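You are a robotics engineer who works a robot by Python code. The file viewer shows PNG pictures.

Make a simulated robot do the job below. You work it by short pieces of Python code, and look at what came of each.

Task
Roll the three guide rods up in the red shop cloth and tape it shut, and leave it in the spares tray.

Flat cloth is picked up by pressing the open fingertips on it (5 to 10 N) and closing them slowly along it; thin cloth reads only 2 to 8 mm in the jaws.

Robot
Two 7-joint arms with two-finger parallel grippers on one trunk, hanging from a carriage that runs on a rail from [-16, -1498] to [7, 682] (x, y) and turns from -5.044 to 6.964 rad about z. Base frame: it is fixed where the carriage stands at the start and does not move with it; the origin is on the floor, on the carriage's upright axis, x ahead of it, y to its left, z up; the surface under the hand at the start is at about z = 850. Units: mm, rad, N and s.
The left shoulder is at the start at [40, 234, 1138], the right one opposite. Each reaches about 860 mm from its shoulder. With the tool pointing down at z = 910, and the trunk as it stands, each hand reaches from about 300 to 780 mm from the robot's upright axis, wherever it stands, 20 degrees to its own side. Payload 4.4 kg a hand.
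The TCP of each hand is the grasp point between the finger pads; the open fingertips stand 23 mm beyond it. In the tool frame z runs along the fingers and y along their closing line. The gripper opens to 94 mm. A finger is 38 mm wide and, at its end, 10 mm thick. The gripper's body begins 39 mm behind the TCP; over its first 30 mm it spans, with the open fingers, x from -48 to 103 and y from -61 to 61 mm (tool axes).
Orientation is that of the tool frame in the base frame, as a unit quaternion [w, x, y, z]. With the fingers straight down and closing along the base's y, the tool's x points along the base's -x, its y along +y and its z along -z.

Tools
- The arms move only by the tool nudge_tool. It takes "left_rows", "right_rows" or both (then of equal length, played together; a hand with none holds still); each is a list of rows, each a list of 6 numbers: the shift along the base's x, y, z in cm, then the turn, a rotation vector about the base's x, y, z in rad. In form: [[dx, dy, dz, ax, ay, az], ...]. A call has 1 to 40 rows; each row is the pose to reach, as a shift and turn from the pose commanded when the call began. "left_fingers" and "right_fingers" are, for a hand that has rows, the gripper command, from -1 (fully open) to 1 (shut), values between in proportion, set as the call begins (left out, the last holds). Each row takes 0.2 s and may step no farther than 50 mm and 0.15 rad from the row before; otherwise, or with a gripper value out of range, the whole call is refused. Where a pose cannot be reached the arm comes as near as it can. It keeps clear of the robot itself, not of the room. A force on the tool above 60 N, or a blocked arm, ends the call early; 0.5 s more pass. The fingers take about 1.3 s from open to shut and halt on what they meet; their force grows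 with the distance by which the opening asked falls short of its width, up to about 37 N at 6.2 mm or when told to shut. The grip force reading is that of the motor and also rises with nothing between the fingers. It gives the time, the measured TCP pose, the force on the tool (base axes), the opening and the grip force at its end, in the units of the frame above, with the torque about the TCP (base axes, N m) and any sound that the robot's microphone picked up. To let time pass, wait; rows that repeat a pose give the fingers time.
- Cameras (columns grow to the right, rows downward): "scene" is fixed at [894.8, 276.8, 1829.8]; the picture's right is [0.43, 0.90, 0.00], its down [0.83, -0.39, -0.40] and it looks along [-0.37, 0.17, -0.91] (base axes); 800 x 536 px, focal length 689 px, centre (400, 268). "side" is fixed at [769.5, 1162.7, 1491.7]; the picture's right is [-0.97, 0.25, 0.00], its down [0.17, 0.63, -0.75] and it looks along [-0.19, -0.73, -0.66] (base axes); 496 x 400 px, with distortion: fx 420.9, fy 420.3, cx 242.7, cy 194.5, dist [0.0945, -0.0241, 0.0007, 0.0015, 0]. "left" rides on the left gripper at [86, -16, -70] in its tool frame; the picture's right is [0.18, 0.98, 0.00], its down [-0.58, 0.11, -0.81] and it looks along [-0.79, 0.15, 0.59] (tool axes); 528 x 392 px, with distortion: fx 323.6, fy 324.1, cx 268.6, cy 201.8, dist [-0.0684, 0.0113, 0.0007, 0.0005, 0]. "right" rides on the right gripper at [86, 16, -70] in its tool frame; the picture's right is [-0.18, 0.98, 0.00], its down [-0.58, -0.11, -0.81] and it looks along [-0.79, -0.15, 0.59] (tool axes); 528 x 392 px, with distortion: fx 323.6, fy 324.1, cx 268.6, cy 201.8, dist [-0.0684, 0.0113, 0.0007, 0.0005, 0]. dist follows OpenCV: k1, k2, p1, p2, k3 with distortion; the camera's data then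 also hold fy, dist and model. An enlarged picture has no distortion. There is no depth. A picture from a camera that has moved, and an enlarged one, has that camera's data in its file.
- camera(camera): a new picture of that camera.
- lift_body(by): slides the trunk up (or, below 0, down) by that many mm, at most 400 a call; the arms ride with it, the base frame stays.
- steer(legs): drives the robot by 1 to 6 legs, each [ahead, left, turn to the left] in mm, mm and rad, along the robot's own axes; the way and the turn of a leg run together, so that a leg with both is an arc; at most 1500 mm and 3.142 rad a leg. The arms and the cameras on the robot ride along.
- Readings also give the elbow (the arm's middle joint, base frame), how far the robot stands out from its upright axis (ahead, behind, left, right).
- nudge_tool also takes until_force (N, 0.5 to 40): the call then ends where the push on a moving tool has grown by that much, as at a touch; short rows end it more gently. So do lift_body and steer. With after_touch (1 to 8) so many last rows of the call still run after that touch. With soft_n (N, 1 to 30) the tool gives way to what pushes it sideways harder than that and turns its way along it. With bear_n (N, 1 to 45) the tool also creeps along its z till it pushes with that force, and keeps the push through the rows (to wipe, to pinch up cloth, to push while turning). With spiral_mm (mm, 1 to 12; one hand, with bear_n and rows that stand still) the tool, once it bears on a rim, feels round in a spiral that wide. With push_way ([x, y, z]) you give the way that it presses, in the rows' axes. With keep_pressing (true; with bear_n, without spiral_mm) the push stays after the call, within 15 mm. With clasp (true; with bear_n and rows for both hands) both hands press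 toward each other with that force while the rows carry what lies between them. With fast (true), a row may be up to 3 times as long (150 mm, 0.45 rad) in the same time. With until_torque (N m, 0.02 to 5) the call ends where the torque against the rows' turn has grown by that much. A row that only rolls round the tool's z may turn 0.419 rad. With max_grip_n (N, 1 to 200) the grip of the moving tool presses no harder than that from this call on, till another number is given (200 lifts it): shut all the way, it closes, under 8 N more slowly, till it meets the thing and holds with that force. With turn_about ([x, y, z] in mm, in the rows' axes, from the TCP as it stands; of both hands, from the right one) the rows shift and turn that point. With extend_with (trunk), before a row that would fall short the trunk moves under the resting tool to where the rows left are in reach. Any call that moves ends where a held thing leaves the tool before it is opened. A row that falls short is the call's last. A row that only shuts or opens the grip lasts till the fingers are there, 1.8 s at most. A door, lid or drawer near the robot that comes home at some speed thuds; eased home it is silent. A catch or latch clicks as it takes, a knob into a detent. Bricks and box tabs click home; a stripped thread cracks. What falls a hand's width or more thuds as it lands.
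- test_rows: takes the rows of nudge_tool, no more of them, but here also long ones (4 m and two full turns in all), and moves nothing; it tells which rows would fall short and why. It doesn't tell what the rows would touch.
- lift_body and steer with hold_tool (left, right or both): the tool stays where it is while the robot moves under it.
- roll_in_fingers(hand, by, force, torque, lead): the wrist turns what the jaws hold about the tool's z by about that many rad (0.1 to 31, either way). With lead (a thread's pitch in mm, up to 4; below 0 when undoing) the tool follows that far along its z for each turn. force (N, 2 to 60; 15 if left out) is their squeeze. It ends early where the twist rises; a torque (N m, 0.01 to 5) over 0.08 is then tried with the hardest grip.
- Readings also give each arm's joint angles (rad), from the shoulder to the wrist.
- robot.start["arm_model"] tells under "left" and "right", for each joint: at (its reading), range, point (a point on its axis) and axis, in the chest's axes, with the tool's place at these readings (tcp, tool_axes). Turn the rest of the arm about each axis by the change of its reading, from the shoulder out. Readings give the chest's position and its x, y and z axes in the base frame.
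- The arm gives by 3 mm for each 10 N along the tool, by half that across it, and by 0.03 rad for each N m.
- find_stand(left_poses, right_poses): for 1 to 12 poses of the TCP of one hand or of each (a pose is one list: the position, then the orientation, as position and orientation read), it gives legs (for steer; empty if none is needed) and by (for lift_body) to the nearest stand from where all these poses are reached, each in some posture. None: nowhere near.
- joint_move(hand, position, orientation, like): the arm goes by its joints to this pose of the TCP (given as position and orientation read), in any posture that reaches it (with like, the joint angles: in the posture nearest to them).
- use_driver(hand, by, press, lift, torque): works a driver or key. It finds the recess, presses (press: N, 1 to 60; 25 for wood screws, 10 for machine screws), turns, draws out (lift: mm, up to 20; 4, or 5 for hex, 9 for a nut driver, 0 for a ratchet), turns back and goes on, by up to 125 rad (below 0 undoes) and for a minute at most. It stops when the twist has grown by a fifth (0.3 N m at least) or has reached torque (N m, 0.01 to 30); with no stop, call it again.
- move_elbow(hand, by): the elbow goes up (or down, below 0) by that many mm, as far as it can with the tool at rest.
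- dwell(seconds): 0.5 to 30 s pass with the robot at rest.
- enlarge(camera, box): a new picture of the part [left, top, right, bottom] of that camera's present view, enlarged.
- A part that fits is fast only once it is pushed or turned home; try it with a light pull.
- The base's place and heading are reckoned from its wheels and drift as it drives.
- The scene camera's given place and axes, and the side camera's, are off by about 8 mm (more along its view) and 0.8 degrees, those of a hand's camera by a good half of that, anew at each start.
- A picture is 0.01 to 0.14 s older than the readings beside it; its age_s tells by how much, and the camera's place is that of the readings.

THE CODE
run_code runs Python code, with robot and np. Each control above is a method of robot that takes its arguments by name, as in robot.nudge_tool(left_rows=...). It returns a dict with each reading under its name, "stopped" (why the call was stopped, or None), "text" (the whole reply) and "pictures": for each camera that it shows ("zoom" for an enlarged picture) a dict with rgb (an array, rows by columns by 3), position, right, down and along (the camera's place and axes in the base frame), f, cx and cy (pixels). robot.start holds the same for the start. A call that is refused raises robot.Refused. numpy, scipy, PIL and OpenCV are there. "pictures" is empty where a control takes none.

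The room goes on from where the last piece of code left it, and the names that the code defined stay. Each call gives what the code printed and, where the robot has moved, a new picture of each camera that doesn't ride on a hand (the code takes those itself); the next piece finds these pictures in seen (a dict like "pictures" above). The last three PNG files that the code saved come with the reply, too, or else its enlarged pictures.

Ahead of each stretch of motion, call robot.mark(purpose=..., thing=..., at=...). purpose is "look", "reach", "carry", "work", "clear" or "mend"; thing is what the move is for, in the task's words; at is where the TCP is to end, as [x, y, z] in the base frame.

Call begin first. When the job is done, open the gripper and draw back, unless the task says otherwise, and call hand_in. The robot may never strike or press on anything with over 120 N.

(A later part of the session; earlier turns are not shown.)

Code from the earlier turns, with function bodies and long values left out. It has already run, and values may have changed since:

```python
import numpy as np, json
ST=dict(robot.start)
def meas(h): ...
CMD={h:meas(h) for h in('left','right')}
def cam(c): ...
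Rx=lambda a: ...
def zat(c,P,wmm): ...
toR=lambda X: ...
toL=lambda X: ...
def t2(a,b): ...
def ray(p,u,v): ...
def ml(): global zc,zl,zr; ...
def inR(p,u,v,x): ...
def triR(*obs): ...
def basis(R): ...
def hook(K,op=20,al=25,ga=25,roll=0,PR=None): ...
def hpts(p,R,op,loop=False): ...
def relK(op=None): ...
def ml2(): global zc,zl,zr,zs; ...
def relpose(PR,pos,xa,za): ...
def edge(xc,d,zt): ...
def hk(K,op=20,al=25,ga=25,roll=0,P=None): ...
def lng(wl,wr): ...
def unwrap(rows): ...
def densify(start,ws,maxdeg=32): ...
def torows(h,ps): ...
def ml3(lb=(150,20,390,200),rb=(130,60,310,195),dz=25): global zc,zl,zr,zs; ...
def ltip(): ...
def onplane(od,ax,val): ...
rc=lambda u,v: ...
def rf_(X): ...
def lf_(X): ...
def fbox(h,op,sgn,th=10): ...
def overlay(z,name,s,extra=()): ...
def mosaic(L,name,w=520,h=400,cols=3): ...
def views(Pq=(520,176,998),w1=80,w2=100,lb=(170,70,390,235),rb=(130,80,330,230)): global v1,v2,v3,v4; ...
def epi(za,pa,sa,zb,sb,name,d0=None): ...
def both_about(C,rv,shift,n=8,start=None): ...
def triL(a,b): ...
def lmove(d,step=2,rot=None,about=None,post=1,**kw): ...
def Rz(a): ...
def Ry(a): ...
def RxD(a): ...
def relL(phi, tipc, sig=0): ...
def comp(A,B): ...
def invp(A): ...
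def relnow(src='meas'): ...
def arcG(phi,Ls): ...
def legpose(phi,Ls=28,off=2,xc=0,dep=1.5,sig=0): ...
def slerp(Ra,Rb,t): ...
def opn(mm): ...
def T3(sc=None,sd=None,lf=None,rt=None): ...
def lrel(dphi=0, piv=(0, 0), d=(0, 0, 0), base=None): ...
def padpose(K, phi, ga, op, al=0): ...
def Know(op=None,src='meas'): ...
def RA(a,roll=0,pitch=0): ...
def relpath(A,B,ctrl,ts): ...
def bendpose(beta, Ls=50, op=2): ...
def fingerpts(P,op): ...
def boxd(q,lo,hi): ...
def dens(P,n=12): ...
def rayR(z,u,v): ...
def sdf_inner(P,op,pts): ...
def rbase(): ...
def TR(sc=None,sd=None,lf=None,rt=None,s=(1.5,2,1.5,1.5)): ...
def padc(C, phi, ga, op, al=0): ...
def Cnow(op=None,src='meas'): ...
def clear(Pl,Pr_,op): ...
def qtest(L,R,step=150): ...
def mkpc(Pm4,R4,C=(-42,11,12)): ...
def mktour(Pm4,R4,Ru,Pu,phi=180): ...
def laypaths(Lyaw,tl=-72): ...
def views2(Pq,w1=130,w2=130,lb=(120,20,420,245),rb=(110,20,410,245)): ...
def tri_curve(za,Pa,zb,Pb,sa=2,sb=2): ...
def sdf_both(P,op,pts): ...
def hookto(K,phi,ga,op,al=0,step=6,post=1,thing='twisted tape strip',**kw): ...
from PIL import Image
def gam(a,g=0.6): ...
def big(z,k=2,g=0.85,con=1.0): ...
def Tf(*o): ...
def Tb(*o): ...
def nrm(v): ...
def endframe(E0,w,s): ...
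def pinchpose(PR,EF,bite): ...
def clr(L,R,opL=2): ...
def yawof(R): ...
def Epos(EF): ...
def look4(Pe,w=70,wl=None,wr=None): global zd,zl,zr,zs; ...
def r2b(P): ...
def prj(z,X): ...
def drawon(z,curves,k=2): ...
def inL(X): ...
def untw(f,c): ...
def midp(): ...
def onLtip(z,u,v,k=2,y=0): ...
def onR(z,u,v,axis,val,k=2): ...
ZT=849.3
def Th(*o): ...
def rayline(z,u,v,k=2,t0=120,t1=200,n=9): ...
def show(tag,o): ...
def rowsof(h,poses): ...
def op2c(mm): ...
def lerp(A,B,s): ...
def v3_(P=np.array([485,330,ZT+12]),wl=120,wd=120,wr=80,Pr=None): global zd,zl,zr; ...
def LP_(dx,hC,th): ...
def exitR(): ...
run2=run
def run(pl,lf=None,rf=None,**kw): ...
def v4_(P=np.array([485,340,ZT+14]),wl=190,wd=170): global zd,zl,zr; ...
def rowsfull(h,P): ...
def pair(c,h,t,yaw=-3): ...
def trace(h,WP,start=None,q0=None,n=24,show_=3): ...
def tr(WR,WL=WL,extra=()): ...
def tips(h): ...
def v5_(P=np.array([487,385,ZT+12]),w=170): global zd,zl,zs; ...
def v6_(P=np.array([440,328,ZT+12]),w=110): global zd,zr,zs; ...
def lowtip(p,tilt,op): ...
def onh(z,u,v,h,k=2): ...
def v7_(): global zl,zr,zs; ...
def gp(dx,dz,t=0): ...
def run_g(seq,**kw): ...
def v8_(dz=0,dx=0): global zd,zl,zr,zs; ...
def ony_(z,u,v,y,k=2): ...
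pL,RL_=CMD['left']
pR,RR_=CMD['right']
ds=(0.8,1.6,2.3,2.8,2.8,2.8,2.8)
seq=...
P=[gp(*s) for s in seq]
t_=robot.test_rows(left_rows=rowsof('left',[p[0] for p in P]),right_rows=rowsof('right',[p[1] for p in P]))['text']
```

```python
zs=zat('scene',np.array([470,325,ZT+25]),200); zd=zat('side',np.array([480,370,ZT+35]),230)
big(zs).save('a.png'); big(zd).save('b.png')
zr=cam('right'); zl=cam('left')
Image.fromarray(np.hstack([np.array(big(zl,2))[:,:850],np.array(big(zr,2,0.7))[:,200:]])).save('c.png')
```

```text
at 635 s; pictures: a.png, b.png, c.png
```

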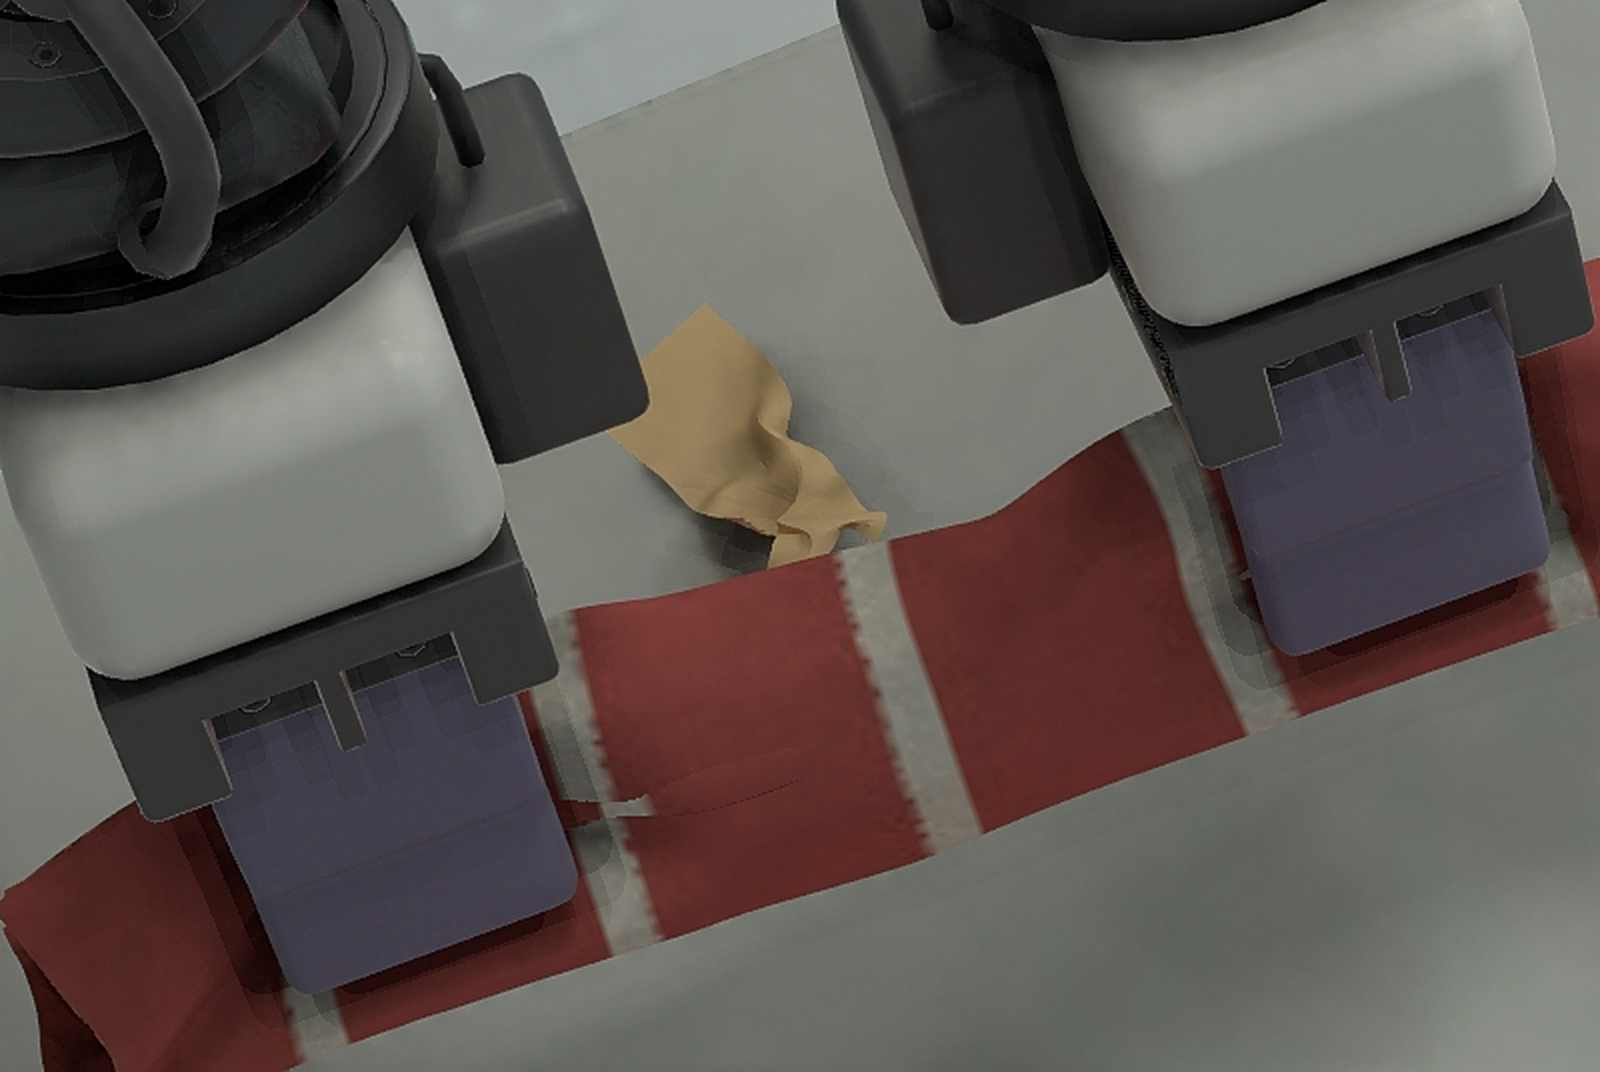

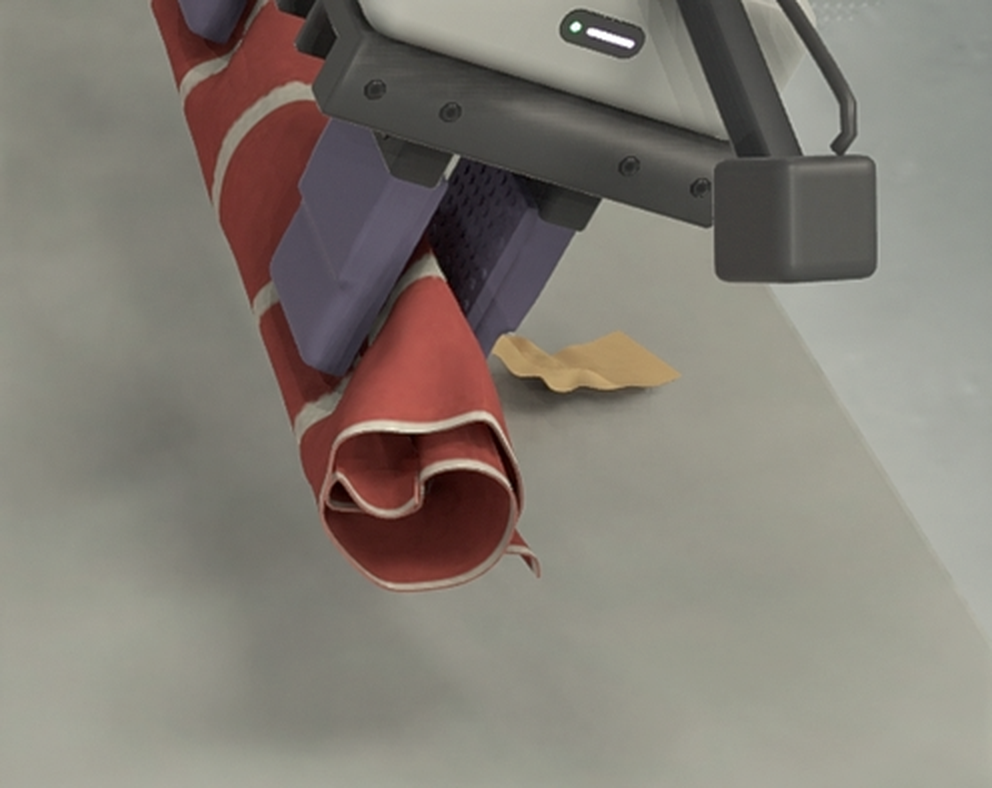

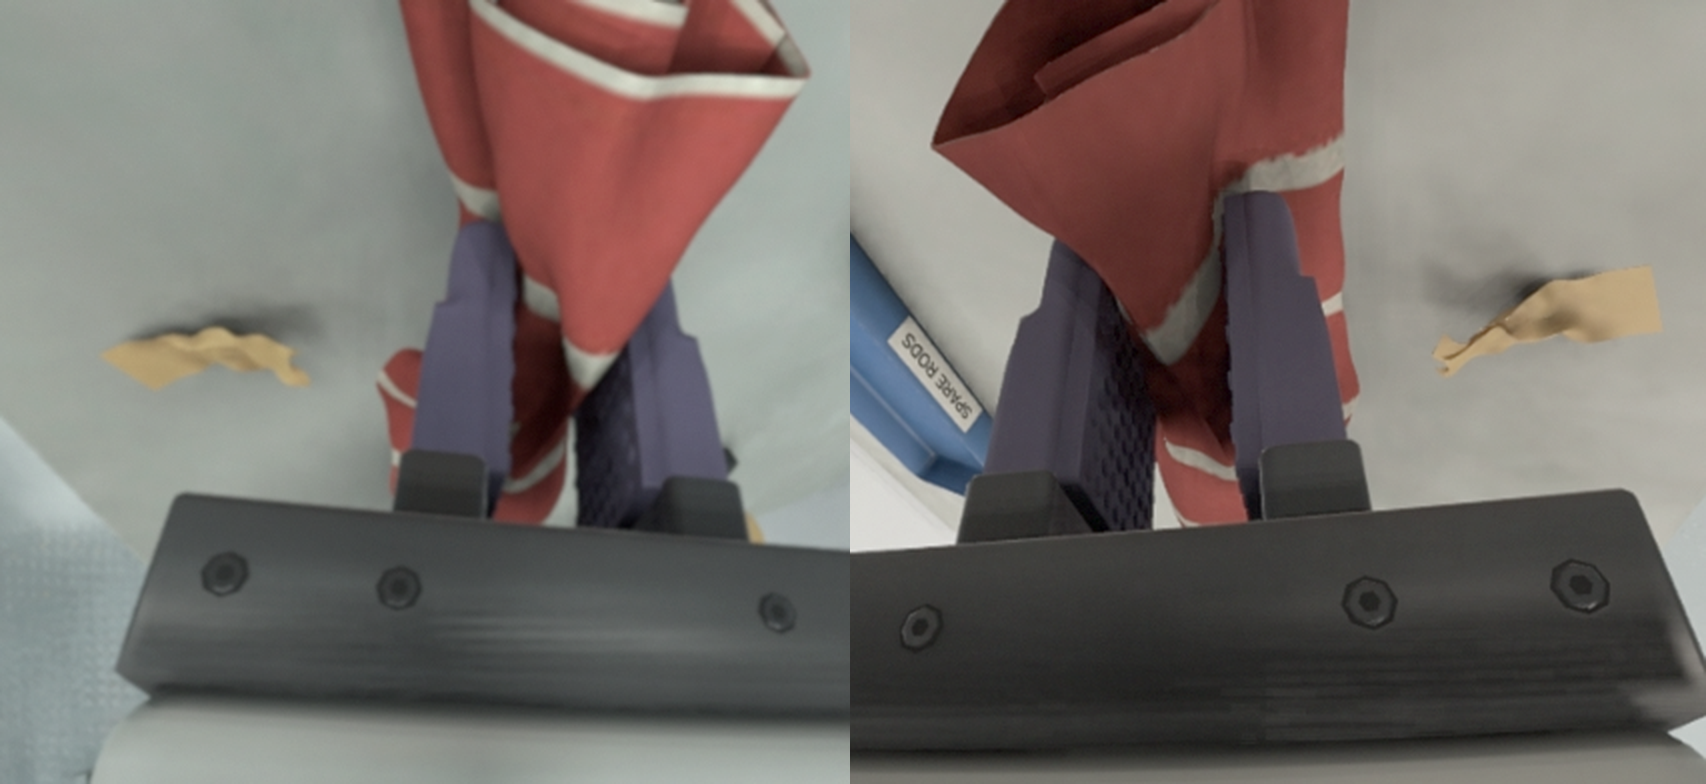

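```python
Pt=np.array([440,325,ZT+8])
zs=zat('scene',Pt,100); zd=zat('side',Pt,110); zl=zat('left',Pt,110); zr=zat('right',Pt,110)
big(zl).save('a.png'); big(zr,2,0.7).save('b.png')
Image.fromarray(np.hstack([np.array(big(zs,1)),np.pad(np.array(big(zd,1)),((0,536-zd['rgb'].shape[0]),(0,0),(0,0)))])).save('c.png')
print(ST['left_opening'],ST['right_opening'])
```

```text
18.0 17.8
at 635 s; pictures: a.png, b.png, c.png
```

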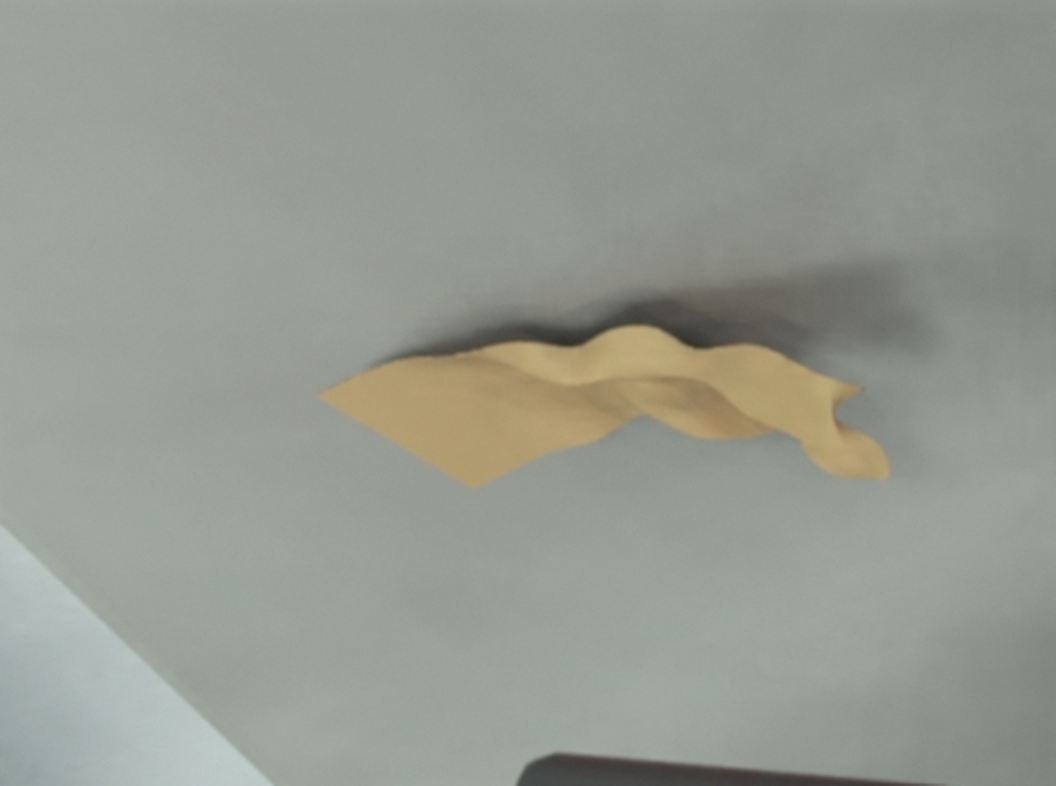

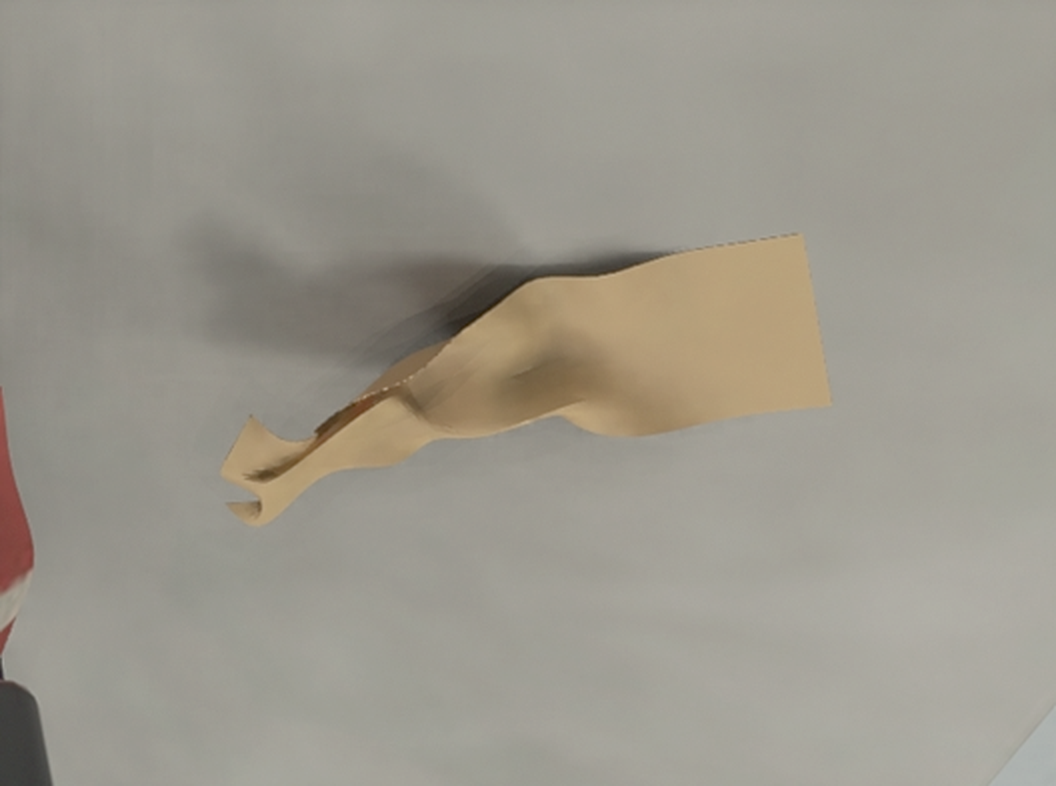

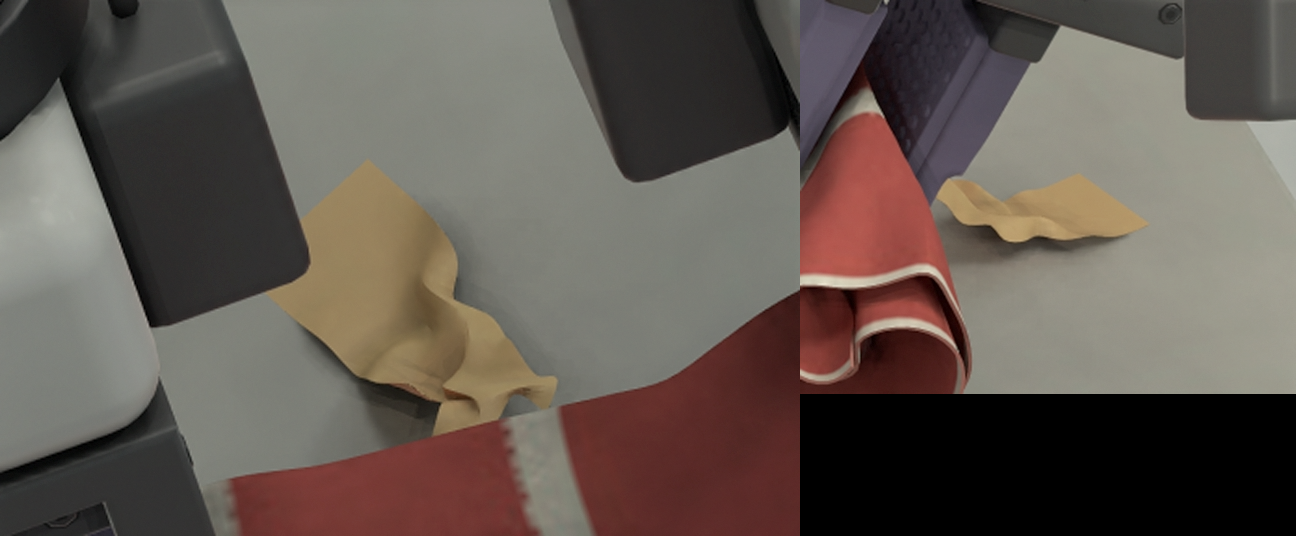

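```python
def t2_(*o): return Th(*[(z,u/k,v/k) for z,u,v,k in o])
print('tail +y',t2_((zl,320,397,2),(zr,831,404,2),(zs,367,160,1),(zd,349,224,1)))
print('tail -y',t2_((zl,476,488,2),(zr,803,233,2),(zd,279,175,1)))
print('free +y',t2_((zl,863,387,2),(zr,226,503,2)))
print('free top',t2_((zl,885,465,2),(zr,222,472,2)))
print('free -y',t2_((zl,888,478,2),(zr,251,416,2)))
print('mid +y',t2_((zl,635,326,2),(zs,497,325,1),(zd,217,242,1)))
print('mid -y',t2_((zl,642,416,2),(zr,535,280,2),(zs,366,378,1)))
Pf=np.array([498,330,ZT+62])
zl2=zat('left',Pf,90); zr2=zat('right',Pf,90)
big(zl2).save('a.png'); big(zr2,2,0.7).save('b.png')
zd2=zat('side',np.array([520,440,ZT+66]),90); big(zd2,2,0.6).save('c.png')
```

```text
tail +y (array([419.8, 327.5,   1.9]), [1.9, 0.6, 1.1, 1.7])
tail -y (array([428.7, 305.7,   1.4]), [1.7, 0.2, 1.8])
free +y (array([476. , 333.2,  24.2]), [0.2, 0.2])
free top (array([476. , 323.5,  28.1]), [0.3, 0.3])
free -y (array([475. , 317.1,  25.2]), [0.7, 0.7])
mid +y (array([453. , 334.3,   7.9]), [1.9, 0.6, 1.7])
mid -y (array([450.5, 313.9,   3.9]), [0.6, 0.8, 1.1])
at 635 s; pictures: a.png, b.png, c.png
```

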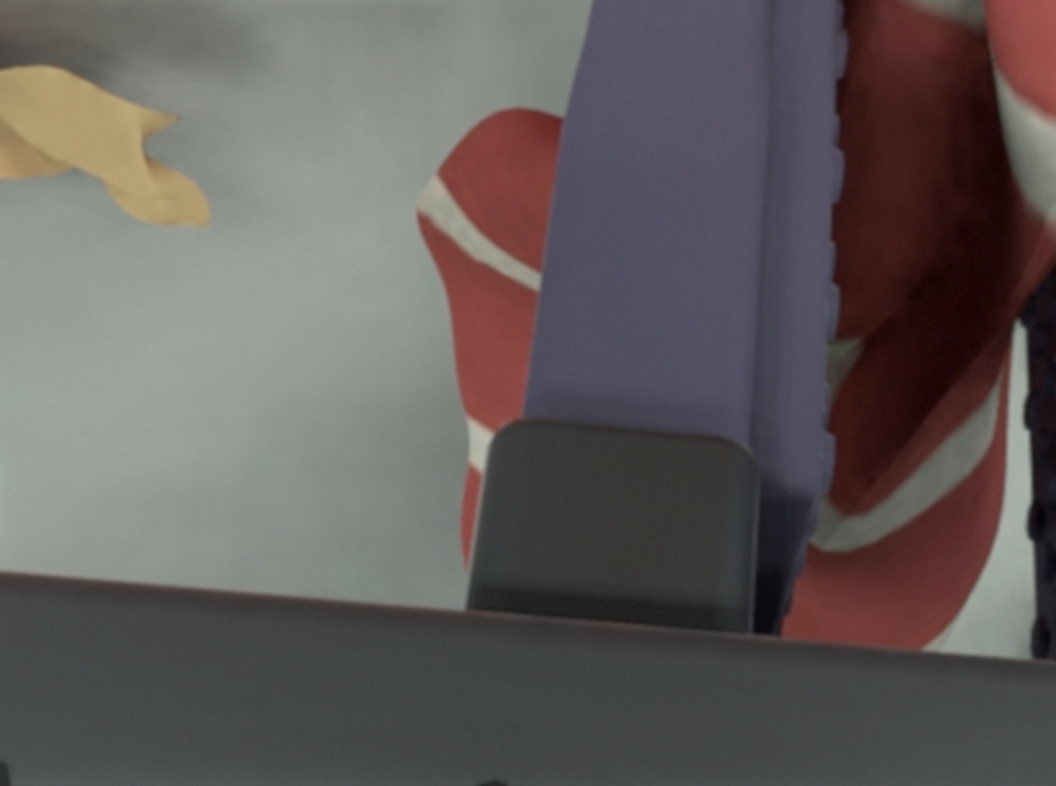

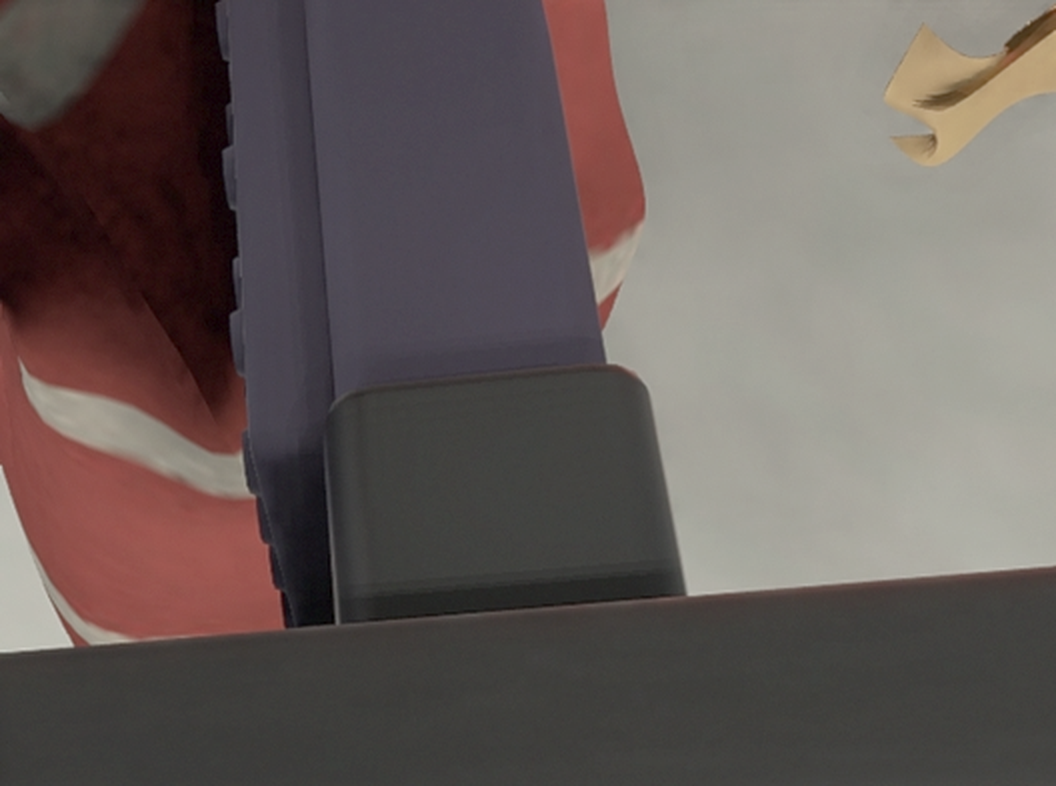

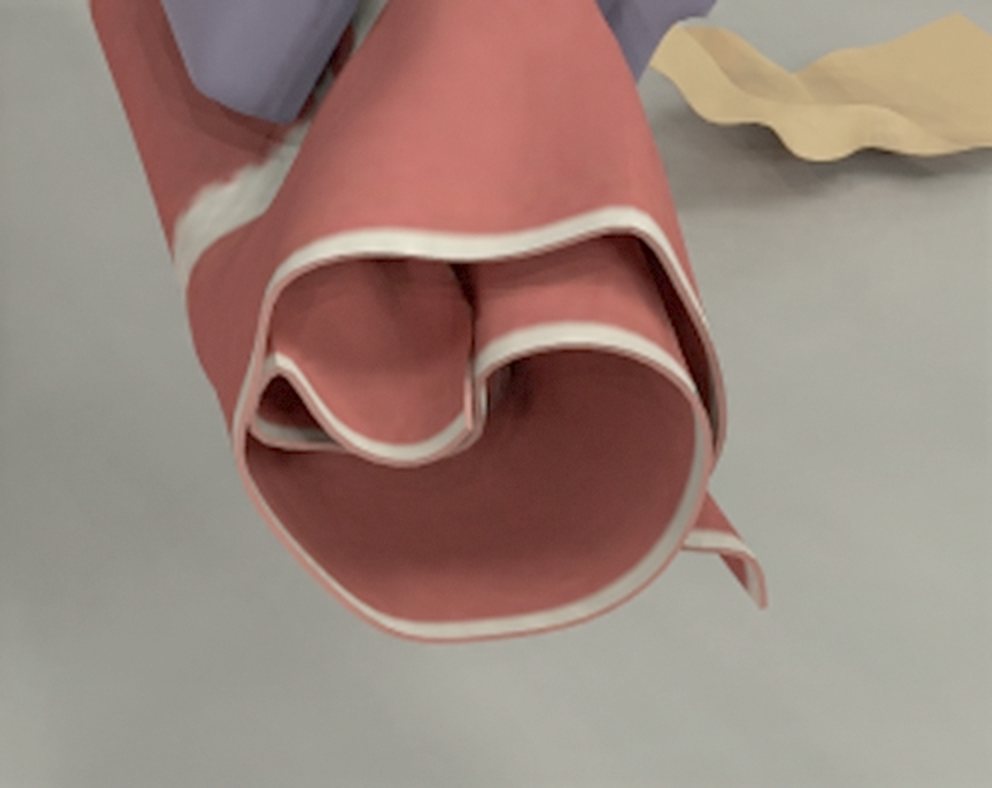

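```python
print('edge332',t2_((zl2,428,195,2),(zr2,640,240,2)))
def inG(X,dx=36,dz=59,t=-25):
    # point in the frame of the bundle: origin fingertip centre line, u forward, w up (hand upright)
    (pl_,Rl_),(pr_,Rr_)=meas('left'),meas('right')
    tl=pl_+Rl_.apply([0,0,23]); tr_=pr_+Rr_.apply([0,0,23]); ax=(tl-tr_)/np.linalg.norm(tl-tr_)
    w=-(Rl_.apply([0,0,1])+Rr_.apply([0,0,1])); w-=ax*(w@ax); w/=np.linalg.norm(w); u=np.cross(ax,w)
    d=np.array(X)+[0,0,ZT]-(tl+tr_)/2
    return np.round([d@u,d@ax,d@w],1)
print(tips('left'),tips('right'))
e=t2_((zl2,428,195,2),(zr2,640,240,2))[0]; print(inG(e))
for u,v in [(428,195),(480,245),(540,275),(835,530),(900,505),(985,420)]:
    X=ony_(zl2,u,v,e[1]-(0 if u<600 else 5)); print((u,v),X,inG(X))
for u,v in [(470,440)]:
    X=ony_(zl2,u,v,296); print('290',X,inG(X))
for u,v in [(520,110),(560,118)]:
    X=ony_(zl2,u,v,358); print('358',X,inG(X))
```

```text
edge332 (array([494.5, 334. ,  40.6]), [0.0, 0.0])
[523.2 393.1  73.9] [511.9 258.5  76. ]
[-35.9   6.7 -21.1]
(428, 195) [494.5 334.   40.6] [-35.9   6.7 -21.1]
(480, 245) [497.2 334.   47.5] [-30.6   6.9 -15.9]
(540, 275) [501.3 334.   52.4] [-24.8   7.1 -13.2]
(835, 530) [517.9 329.   83.1] [3.5 3.1 7.4]
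(900, 505) [524.3 329.   82.8] [9.2 3.6 4.5]
(985, 420) [535.3 329.   77.5] [16.9  4.6 -5. ]
290 [495.1 296.   45.4] [-30.7 -31.1 -18.8]
358 [500.1 358.   52.3] [-27.6  30.9 -11.6]
358 [502.9 358.   54. ] [-24.3  31.2 -11.3]
at 635 s; pictures: none, as the robot has not moved
```

```python
seq=[(37,55,-23),(38,47,-19),(39,38,-14),(39,29,-9),(38,21,-4),(35,15.5,-1),(30,12.5,0),(24,12,0),(18,12,0),(14,12,0)]
robot.mark(purpose='mend',thing='pick the tape up again with the cloth flap',at=list(np.round(gp(14,12,0)[0][0],0)))
r=run_g(seq)
def v9_(P=np.array([460,325,ZT+14]),w=120):
    global zs,zd,zl,zr
    zs=zat('scene',P,w); zd=zat('side',P,w*1.2); zl=zat('left',P,w); zr=zat('right',P,w)
    big(zl).save('a.png'); big(zr,2,0.7).save('b.png')
    Image.fromarray(np.hstack([np.array(big(zs,1)),np.pad(np.array(big(zd,1)),((0,536-zd['rgb'].shape[0]),(0,0),(0,0)))])).save('c.png')
    print('tips',tips('left'),tips('right'))
v9_()
```

```text
t 638.6 stopped None
  left [505.3, 393.6, 900.9] [0.001, 0.73, 0.683, 0.0] F [-1.0, -1.9, -3.1] T [-0.04, 0.04, -0.01] open 17.5 g 19.4
  right [494.7, 258.1, 902.0] [0.002, -0.686, 0.728, -0.005] F [0.2, 2.3, -4.2] T [-0.01, 0.01, -0.03] open 17.6 g 21.5
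tips [505.3 393.6  28.6] [494.9 258.   29.7]
at 639 s; pictures: scene, side, a.png, b.png, c.png
```

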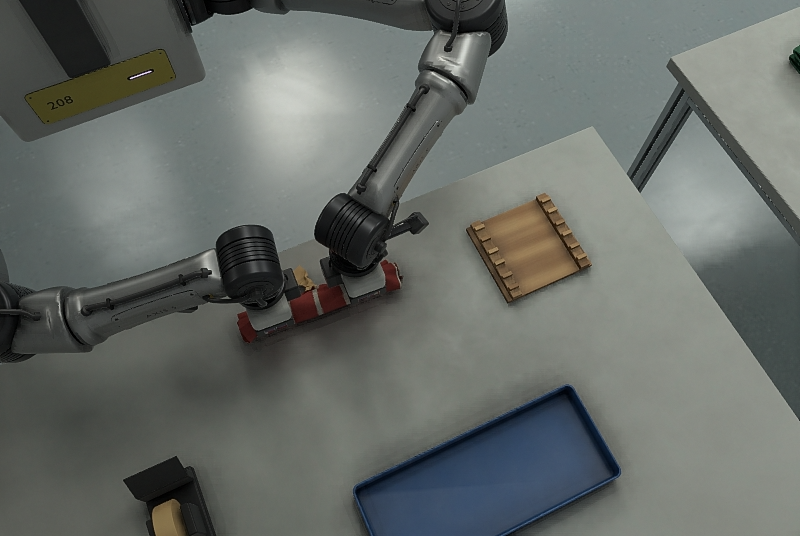

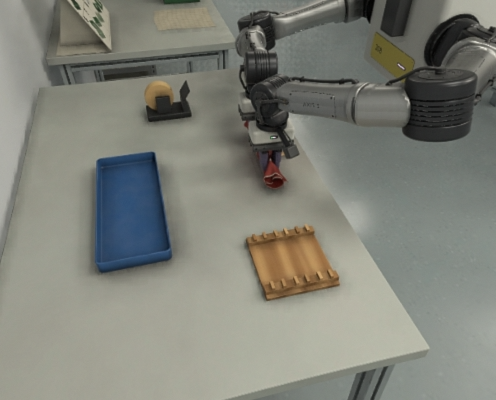

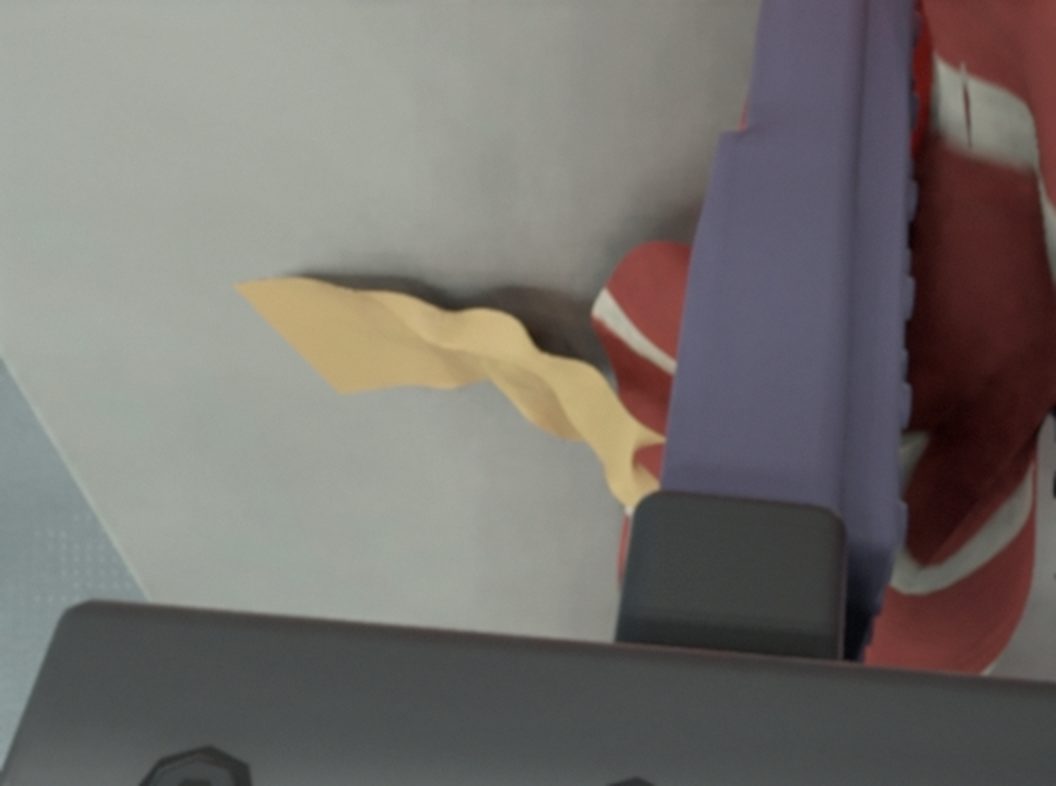

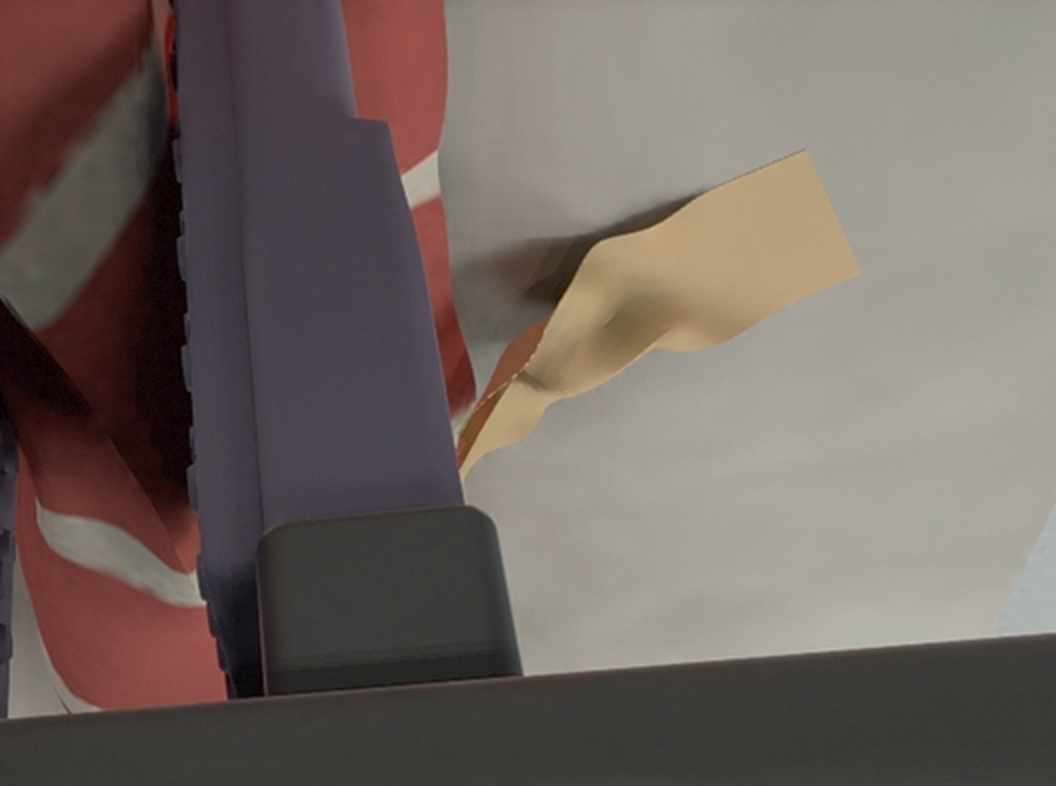

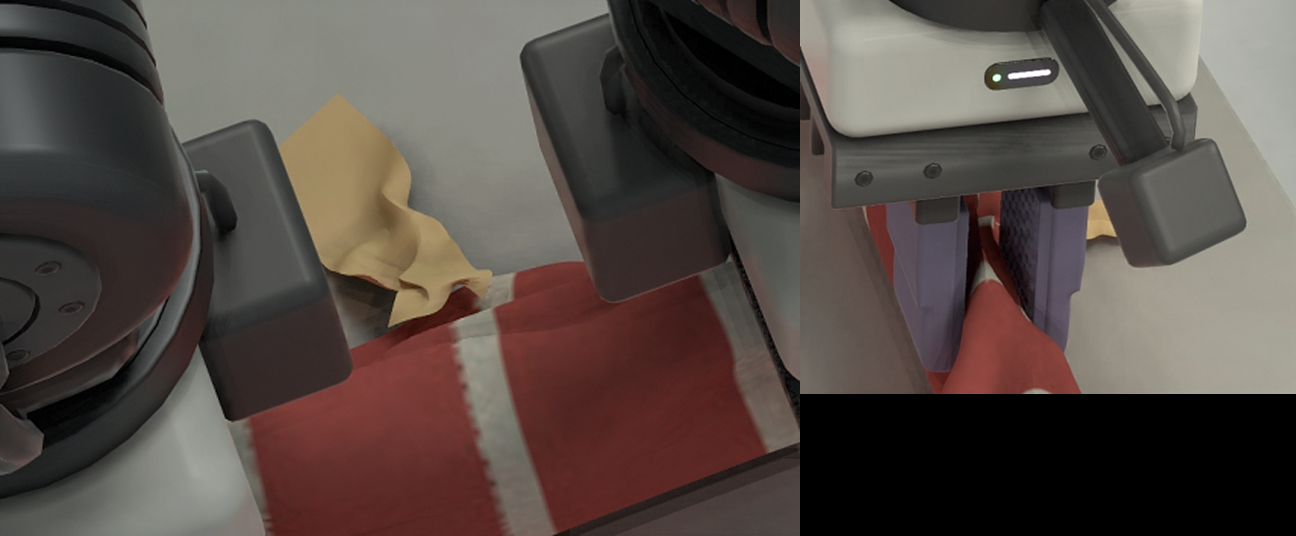

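```python
e=t2_((zl,598,303,2),(zr,474,412,2),(zs,495,276,1)); print(e,inG(e[0]))
print('free +y',t2_((zl,664,439,2),(zs,487,295,1)))
print('corner',t2_((zl,237,286,2),(zr,861,272,2),(zs,338,95,1)),t2_((zl,341,393,2),(zr,805,151,2)))
print('stuck end -y',onh(zr,700,197,1.5), 'bend',onh(zr,650,228,2.5))
seq=[(12,11.7,0),(9.5,11.3,0),(7,11,0),(4.5,11,0),(2.5,11,0)]
r=run_g(seq); v9_()
```

```text
(array([465.3, 337.4,   7.8]), [1.5, 1.2, 1.6]) [-35.7   9.1 -21.1]
free +y (array([475.5, 335.1,  25.8]), [0.7, 0.7])
corner (array([420.2, 326.8,   2.1]), [1.6, 0.7, 1.4]) (array([429. , 304.6,   1.8]), [0.8, 0.8])
stuck end -y [438.4 309.8   1.5] bend [443.7 312.5   2.5]
t 643.8 stopped None
  left [491.9, 394.8, 899.7] [0.001, 0.73, 0.683, -0.001] F [-1.0, -2.6, -4.4] T [-0.05, 0.01, -0.1] open 17.0 g 21.9
  right [482.8, 261.2, 900.3] [0.002, -0.685, 0.728, -0.005] F [0.7, 2.7, -4.1] T [0.02, -0.05, 0.0] open 17.5 g 21.6
tips [491.9 394.7  27.4] [483.  261.1  28. ]
at 644 s; pictures: scene, side, a.png, b.png, c.png
```

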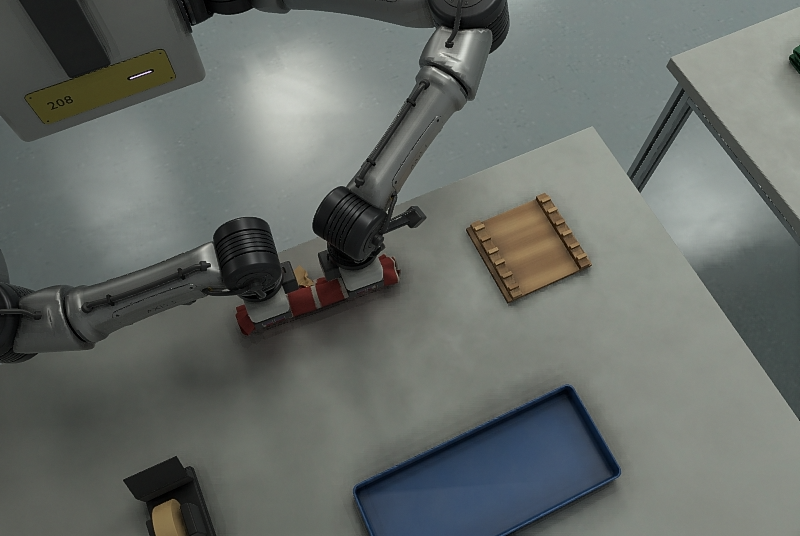

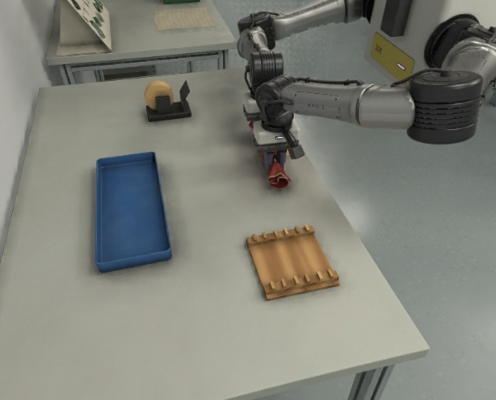

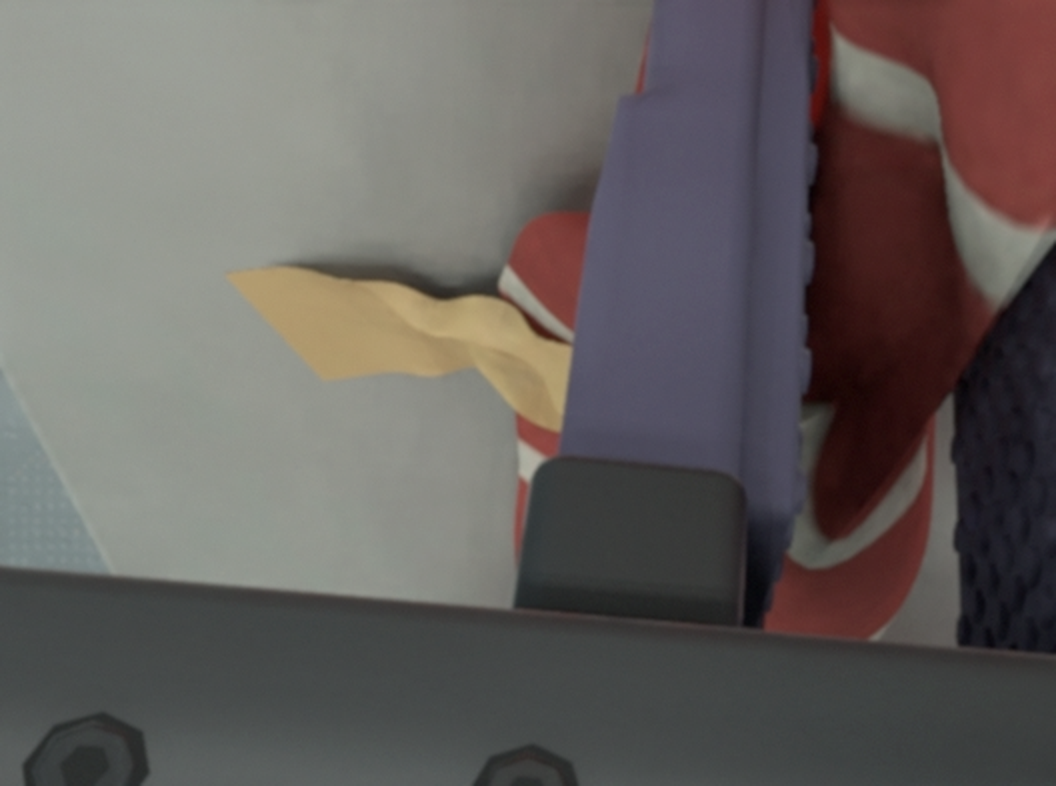

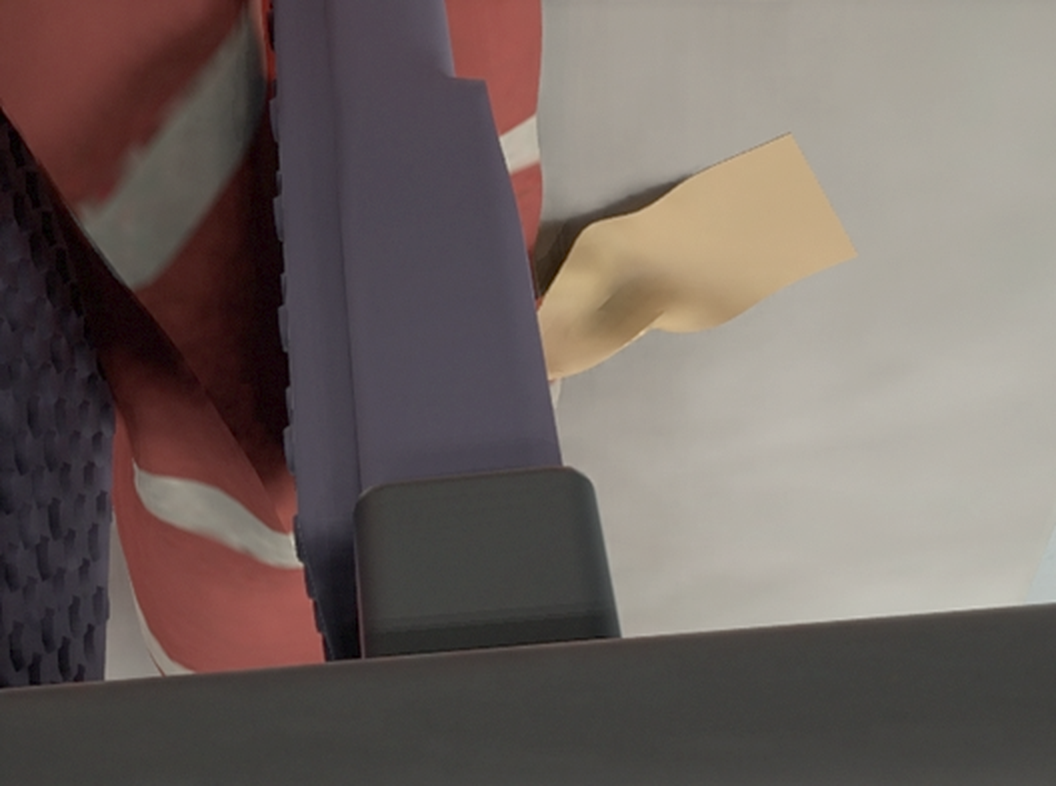

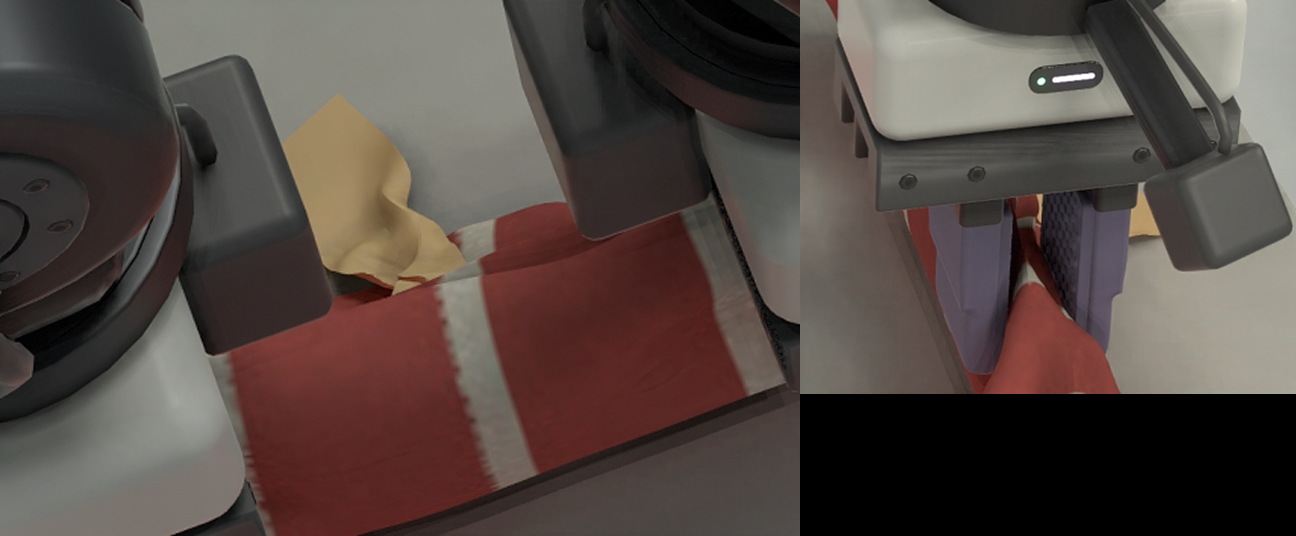

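```python
ANC=np.array([438.,1.5])
def arcS(psi,r=44.5):
    S=ANC+r*np.array([np.cos(np.radians(psi)),np.sin(np.radians(psi))])
    tipx,tiph=S[0]+11.5,S[1]+2.5
    return (tipx-484.9,tiph-16.7,0)
print(arcS(31.7))
seq=[arcS(a,r_) for a,r_ in [(35,44),(39,43.5),(43,43.2),(47,43),(51,43),(55,43)]]
print(np.round(seq,1))
r=run_g(seq); v9_(np.array([452,325,ZT+18]))
```

```text
(np.float64(2.4610943693703007), np.float64(10.683488472715919), 0)
[[  0.6  12.5   0. ]
 [ -1.6  14.7   0. ]
 [ -3.8  16.8   0. ]
 [ -6.1  18.7   0. ]
 [ -8.3  20.7   0. ]
 [-10.7  22.5   0. ]]
t 647.5 stopped None
  left [479.2, 396.5, 910.9] [0.001, 0.73, 0.684, -0.001] F [-1.0, -2.5, -3.3] T [-0.08, 0.0, -0.02] open 16.9 g 20.9
  right [469.7, 261.4, 912.6] [0.002, -0.686, 0.728, -0.005] F [-0.1, 2.8, -3.9] T [-0.01, -0.02, -0.01] open 17.5 g 20.7
tips [479.2 396.4  38.6] [469.9 261.3  40.3]
at 648 s; pictures: scene, side, a.png, b.png, c.png
```

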